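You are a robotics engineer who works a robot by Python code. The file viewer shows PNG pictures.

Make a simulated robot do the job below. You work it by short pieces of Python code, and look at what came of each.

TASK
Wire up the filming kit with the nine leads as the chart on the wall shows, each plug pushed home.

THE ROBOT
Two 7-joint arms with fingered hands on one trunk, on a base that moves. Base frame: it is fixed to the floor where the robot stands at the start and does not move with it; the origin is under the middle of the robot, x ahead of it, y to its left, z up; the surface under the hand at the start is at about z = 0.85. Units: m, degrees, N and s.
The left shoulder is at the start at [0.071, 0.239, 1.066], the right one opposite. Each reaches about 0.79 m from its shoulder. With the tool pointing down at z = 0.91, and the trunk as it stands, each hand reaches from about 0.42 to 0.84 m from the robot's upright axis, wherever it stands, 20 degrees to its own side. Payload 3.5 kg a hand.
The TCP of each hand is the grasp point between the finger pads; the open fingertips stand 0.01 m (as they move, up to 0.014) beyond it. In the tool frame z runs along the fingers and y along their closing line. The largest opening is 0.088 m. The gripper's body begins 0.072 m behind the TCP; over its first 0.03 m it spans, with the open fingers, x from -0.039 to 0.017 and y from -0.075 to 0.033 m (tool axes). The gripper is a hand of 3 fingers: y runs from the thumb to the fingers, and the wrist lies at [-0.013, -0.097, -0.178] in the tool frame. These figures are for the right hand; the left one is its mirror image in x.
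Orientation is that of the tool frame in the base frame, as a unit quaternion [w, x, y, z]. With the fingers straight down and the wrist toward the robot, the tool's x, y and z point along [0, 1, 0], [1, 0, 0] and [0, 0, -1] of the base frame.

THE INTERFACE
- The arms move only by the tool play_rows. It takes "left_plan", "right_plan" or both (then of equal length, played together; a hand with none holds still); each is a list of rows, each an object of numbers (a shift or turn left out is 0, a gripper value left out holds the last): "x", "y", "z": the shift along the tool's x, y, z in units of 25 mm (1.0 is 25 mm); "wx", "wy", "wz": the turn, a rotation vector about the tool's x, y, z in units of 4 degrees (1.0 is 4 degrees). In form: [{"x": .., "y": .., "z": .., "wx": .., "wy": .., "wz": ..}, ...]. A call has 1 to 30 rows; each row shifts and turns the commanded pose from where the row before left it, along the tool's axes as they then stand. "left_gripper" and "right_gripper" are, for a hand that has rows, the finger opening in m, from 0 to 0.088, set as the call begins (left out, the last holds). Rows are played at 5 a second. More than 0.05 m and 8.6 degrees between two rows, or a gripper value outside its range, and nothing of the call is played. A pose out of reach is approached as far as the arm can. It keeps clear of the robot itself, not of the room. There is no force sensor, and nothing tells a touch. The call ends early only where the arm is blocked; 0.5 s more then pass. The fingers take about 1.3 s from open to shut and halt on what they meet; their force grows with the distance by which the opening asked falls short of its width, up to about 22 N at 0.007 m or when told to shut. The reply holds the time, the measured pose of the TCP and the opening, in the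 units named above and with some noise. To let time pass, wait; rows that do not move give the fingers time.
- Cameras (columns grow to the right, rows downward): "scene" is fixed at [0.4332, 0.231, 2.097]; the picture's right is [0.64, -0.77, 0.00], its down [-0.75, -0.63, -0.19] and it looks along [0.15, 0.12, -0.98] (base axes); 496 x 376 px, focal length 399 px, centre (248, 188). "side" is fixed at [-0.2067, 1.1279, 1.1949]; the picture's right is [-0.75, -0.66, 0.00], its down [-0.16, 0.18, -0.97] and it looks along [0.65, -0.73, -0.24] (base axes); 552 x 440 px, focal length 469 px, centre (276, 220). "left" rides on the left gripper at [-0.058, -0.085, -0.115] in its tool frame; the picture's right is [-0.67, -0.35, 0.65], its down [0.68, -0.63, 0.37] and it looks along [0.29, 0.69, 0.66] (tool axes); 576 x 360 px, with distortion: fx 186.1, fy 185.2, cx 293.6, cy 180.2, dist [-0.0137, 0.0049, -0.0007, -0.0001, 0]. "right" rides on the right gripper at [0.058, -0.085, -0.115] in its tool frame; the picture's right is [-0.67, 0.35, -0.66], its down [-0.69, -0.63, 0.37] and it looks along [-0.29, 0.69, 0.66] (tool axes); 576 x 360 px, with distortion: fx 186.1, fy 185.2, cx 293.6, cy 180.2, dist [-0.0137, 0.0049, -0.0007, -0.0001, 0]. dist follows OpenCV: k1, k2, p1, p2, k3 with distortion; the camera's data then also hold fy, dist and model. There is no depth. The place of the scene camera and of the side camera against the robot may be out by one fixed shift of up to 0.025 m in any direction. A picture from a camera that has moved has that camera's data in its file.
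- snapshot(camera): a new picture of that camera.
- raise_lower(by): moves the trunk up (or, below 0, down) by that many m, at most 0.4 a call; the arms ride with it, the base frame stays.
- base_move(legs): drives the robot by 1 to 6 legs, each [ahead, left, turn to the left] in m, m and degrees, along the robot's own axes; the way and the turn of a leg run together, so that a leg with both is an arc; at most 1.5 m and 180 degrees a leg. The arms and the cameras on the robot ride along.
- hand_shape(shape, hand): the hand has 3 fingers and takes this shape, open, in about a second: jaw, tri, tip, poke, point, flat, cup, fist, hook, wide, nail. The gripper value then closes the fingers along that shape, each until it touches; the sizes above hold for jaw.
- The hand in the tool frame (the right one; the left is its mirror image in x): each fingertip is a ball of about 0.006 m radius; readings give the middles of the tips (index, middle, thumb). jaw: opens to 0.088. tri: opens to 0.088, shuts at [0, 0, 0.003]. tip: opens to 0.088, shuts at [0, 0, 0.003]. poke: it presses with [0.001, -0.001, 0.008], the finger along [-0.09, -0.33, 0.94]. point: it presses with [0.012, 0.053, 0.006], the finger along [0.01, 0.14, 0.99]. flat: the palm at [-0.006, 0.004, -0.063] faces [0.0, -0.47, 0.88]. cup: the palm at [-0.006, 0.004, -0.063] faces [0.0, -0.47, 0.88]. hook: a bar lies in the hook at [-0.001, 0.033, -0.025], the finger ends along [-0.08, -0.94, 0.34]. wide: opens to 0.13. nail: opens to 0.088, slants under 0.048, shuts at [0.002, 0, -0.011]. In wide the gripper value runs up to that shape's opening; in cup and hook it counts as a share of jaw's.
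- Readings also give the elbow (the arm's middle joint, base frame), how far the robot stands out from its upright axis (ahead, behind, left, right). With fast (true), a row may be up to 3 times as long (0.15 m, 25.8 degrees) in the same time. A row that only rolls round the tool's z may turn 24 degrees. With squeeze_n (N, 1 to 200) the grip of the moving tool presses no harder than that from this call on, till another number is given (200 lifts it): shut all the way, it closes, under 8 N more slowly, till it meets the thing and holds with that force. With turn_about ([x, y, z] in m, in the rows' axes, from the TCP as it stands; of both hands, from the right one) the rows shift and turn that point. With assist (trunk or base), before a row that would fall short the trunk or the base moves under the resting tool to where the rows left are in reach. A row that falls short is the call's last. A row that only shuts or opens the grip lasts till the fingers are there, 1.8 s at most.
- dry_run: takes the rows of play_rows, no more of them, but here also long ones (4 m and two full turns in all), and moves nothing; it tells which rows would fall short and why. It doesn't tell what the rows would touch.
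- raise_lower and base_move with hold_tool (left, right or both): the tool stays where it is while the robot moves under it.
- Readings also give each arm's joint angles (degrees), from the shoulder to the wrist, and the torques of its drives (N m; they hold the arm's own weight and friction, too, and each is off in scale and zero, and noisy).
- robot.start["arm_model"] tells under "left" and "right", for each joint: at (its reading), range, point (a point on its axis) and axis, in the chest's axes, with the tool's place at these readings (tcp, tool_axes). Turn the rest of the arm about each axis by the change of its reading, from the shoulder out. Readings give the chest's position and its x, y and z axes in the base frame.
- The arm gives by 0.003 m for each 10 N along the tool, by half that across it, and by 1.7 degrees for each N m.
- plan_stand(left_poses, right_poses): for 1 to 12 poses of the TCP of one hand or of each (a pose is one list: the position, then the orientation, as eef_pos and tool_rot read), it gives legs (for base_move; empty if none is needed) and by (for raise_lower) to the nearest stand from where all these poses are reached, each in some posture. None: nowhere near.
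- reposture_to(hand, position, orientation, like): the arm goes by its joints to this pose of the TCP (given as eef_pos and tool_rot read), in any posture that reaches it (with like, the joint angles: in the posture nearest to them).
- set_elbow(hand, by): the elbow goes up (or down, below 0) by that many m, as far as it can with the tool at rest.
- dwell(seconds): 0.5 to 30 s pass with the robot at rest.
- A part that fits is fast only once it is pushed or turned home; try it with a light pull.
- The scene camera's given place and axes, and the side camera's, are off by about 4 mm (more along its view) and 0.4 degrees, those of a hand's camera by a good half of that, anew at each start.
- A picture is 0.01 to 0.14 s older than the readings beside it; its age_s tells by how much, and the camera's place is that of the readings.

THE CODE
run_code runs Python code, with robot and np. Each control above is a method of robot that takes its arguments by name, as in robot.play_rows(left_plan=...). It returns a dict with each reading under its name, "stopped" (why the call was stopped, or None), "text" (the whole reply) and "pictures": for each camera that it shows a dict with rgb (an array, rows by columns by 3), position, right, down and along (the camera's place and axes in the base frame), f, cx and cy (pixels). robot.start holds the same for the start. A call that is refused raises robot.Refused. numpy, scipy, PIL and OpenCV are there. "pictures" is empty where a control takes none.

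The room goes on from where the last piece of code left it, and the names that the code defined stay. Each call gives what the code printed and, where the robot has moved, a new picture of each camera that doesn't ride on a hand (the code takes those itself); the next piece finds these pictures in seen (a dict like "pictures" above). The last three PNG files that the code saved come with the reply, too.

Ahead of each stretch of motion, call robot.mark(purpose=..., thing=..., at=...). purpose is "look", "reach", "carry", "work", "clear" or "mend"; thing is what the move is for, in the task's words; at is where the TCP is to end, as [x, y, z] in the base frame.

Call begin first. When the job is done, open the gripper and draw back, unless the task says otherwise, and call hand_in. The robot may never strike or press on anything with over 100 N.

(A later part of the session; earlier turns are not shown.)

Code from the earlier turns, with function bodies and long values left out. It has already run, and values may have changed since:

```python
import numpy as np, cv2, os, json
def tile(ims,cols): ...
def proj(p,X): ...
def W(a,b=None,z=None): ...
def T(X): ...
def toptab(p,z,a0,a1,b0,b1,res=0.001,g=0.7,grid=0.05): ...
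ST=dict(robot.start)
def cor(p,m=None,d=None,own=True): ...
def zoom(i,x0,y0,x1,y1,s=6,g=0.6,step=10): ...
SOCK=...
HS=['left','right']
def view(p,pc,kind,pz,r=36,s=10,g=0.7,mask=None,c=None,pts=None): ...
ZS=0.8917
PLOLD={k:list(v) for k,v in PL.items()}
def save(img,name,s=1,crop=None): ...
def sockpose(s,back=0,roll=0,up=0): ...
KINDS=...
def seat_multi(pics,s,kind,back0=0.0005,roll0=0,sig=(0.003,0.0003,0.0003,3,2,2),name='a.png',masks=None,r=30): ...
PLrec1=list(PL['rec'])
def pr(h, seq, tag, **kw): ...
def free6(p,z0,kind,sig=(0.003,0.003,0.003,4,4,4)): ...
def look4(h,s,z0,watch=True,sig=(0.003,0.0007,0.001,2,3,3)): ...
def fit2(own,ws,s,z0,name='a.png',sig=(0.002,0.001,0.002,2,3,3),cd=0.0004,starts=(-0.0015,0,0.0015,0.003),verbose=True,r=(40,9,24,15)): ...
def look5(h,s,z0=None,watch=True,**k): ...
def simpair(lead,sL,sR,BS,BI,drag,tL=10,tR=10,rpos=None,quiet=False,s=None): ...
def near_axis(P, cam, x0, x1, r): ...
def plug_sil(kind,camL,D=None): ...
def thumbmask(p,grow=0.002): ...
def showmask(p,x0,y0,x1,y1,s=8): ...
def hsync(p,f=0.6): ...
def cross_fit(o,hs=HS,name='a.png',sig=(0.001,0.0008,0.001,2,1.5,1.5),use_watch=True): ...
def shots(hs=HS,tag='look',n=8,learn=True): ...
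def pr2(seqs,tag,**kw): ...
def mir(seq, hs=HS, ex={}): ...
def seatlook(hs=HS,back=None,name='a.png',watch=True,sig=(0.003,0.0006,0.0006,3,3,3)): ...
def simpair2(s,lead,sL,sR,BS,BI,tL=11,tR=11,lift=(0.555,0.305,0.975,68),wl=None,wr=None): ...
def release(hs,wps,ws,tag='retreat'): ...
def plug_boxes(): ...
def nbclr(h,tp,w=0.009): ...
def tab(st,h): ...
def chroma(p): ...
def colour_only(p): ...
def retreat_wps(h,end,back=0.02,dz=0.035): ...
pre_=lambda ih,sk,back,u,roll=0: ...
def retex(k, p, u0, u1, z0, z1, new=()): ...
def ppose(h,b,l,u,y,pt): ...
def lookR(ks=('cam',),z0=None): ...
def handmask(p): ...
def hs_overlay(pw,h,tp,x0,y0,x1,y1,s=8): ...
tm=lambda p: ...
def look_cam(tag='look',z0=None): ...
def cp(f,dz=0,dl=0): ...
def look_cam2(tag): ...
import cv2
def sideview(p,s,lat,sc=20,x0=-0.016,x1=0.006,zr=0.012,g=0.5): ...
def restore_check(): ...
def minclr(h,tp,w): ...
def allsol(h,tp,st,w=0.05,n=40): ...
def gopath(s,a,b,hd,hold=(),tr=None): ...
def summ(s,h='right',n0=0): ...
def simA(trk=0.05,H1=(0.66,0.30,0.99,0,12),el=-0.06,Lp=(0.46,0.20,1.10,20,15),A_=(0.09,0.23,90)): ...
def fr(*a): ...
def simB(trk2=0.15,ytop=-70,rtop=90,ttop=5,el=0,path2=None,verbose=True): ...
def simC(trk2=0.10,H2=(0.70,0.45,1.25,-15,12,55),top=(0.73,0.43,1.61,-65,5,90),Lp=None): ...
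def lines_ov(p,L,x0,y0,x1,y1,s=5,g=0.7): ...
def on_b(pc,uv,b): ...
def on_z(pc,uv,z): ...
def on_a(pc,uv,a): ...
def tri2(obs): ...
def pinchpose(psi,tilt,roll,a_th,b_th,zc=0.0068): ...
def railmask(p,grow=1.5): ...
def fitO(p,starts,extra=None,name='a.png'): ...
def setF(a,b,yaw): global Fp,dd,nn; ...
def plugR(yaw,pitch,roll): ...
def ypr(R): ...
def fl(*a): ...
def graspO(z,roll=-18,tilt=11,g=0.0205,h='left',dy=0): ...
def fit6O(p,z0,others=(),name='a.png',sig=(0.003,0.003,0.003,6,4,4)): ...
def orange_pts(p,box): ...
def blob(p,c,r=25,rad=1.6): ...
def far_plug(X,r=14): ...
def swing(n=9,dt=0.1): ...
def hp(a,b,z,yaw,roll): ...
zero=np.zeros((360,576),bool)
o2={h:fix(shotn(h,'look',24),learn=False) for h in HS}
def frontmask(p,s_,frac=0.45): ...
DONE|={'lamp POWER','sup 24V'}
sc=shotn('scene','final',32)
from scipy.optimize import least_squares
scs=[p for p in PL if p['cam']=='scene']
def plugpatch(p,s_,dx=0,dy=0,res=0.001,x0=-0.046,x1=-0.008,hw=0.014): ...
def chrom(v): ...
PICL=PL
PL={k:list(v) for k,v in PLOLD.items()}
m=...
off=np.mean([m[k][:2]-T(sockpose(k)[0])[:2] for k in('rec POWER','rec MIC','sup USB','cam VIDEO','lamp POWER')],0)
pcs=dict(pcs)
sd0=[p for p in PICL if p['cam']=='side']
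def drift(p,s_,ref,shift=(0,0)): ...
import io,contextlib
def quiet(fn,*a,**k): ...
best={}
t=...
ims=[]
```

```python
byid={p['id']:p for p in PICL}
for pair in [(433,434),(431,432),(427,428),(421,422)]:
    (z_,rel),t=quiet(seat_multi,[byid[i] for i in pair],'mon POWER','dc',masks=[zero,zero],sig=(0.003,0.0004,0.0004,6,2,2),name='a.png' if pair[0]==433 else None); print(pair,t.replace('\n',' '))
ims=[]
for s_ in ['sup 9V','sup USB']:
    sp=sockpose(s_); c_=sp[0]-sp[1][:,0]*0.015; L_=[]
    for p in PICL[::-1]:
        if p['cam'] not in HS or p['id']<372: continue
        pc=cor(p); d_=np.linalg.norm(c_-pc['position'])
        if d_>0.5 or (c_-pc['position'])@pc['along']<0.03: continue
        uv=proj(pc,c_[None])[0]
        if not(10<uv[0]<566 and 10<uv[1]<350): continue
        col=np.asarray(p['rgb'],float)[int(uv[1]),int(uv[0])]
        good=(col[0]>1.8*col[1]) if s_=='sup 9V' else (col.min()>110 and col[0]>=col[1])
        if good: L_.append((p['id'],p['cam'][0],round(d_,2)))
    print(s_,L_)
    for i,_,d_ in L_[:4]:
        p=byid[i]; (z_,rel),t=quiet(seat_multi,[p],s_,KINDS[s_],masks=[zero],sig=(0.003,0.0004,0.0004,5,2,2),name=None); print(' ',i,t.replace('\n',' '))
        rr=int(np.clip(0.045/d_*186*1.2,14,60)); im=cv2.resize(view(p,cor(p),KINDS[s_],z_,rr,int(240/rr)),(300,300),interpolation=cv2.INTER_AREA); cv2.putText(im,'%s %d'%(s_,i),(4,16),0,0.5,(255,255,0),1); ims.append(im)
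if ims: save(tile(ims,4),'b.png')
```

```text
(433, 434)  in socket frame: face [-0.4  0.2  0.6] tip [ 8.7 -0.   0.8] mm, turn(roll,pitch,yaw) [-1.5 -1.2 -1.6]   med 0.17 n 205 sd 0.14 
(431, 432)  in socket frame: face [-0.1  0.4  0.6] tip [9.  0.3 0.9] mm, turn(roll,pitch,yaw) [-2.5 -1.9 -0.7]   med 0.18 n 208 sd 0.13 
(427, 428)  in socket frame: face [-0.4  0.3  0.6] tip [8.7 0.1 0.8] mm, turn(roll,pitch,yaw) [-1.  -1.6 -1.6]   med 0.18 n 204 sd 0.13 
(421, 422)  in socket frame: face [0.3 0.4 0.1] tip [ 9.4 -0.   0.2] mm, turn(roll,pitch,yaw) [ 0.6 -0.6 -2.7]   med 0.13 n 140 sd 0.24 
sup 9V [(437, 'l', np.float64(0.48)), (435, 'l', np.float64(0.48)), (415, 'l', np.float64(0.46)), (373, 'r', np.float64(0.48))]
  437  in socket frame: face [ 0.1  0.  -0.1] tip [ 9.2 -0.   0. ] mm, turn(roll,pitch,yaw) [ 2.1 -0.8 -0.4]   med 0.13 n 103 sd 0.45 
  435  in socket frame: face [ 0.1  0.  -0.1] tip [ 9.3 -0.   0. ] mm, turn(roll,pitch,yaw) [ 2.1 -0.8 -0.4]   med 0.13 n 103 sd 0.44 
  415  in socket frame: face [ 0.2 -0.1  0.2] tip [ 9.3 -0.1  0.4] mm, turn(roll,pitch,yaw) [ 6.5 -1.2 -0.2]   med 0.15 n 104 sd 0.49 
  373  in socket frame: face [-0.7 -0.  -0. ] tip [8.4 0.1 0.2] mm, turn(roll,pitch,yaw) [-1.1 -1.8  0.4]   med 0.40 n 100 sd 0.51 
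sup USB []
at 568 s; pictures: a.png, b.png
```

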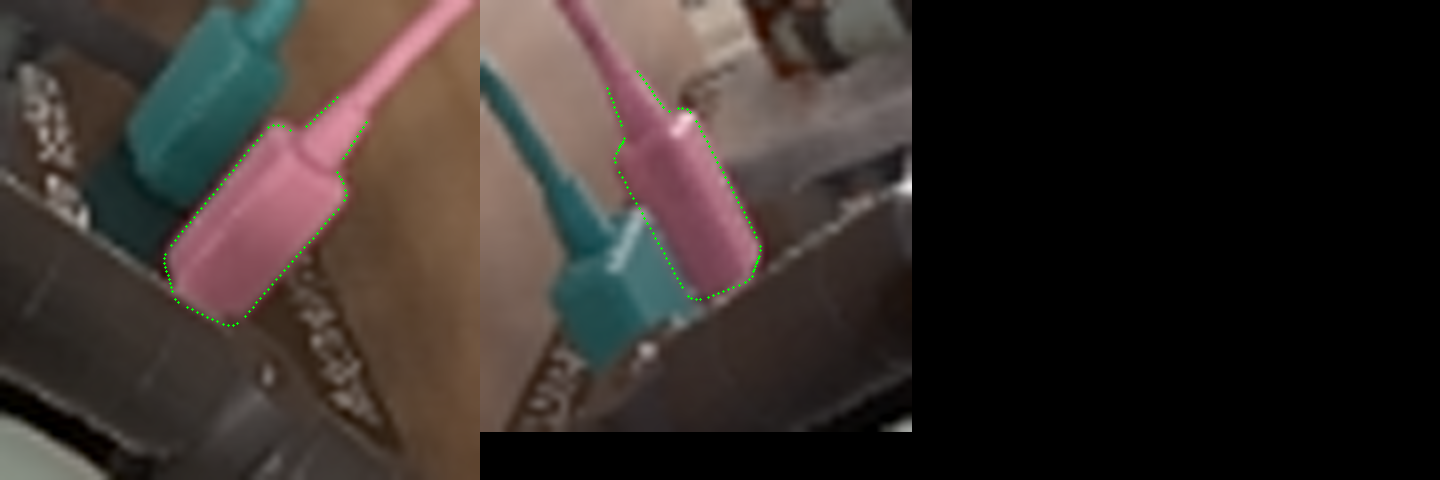

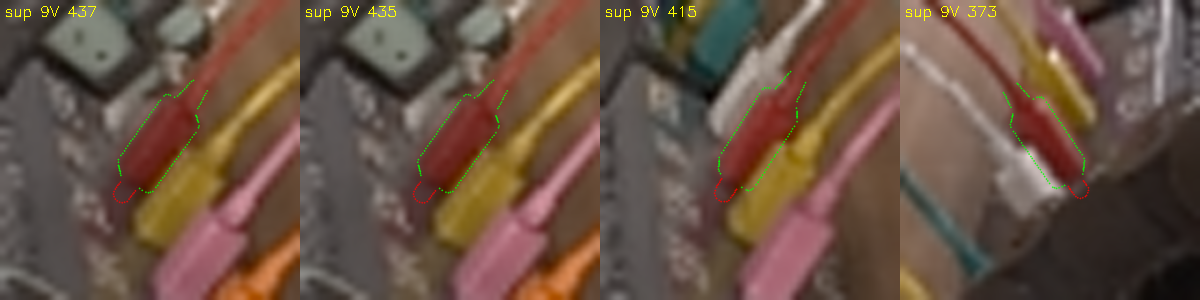

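```python
for i in (415,437):
    (z_,rel),t=quiet(seat_multi,[byid[i]],'sup USB','usb',masks=[zero],sig=(0.003,0.0004,0.0004,3,2,2),name='a.png' if i==415 else None); print(i,t.replace('\n',' '))
for h in HS: print(h,ST[h+'_width'],np.round(T(np.array(ST[h+'_eef_pos'])),3))
print(len(DONE))
```

```text
415  in socket frame: face [ 0.7 -0.1  0. ] tip [ 9.6 -0.1  0.3] mm, turn(roll,pitch,yaw) [ 3.5 -2.1 -0.1]   med 0.14 n 97 sd 0.46 
437  in socket frame: face [ 0.1 -0.   0. ] tip [ 9.  -0.1  0.5] mm, turn(roll,pitch,yaw) [ 8.8 -2.8 -0.4]   med 0.31 n 96 sd 0.52 
left 0.0826 [0.558 0.657 1.028]
right 0.0803 [0.556 0.421 1.02 ]
18
at 568 s; pictures: a.png
```

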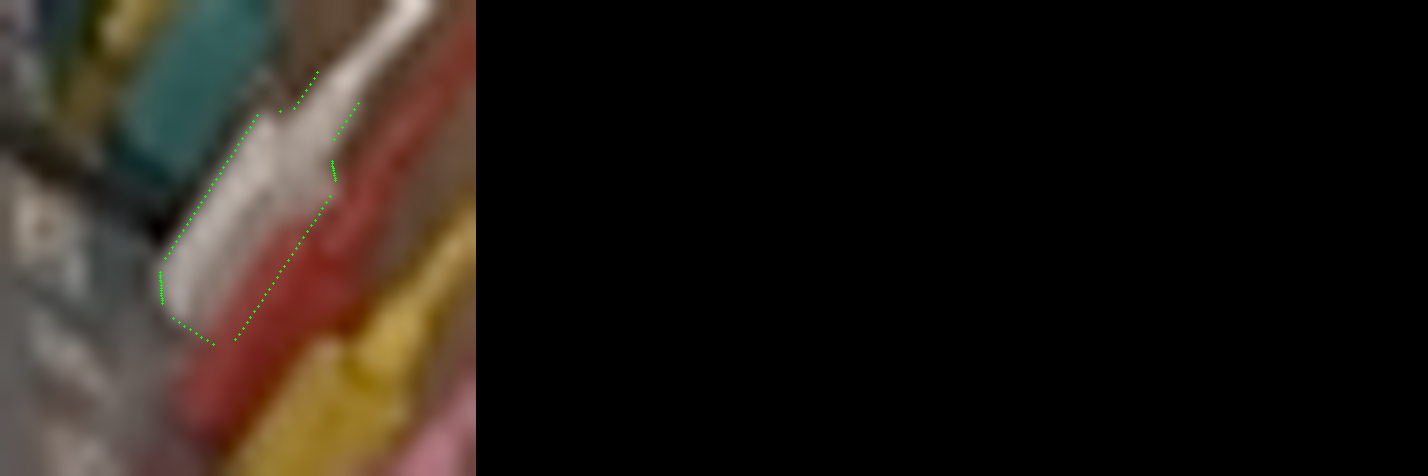

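Request:
hand_in()

```text
Handed in.
```

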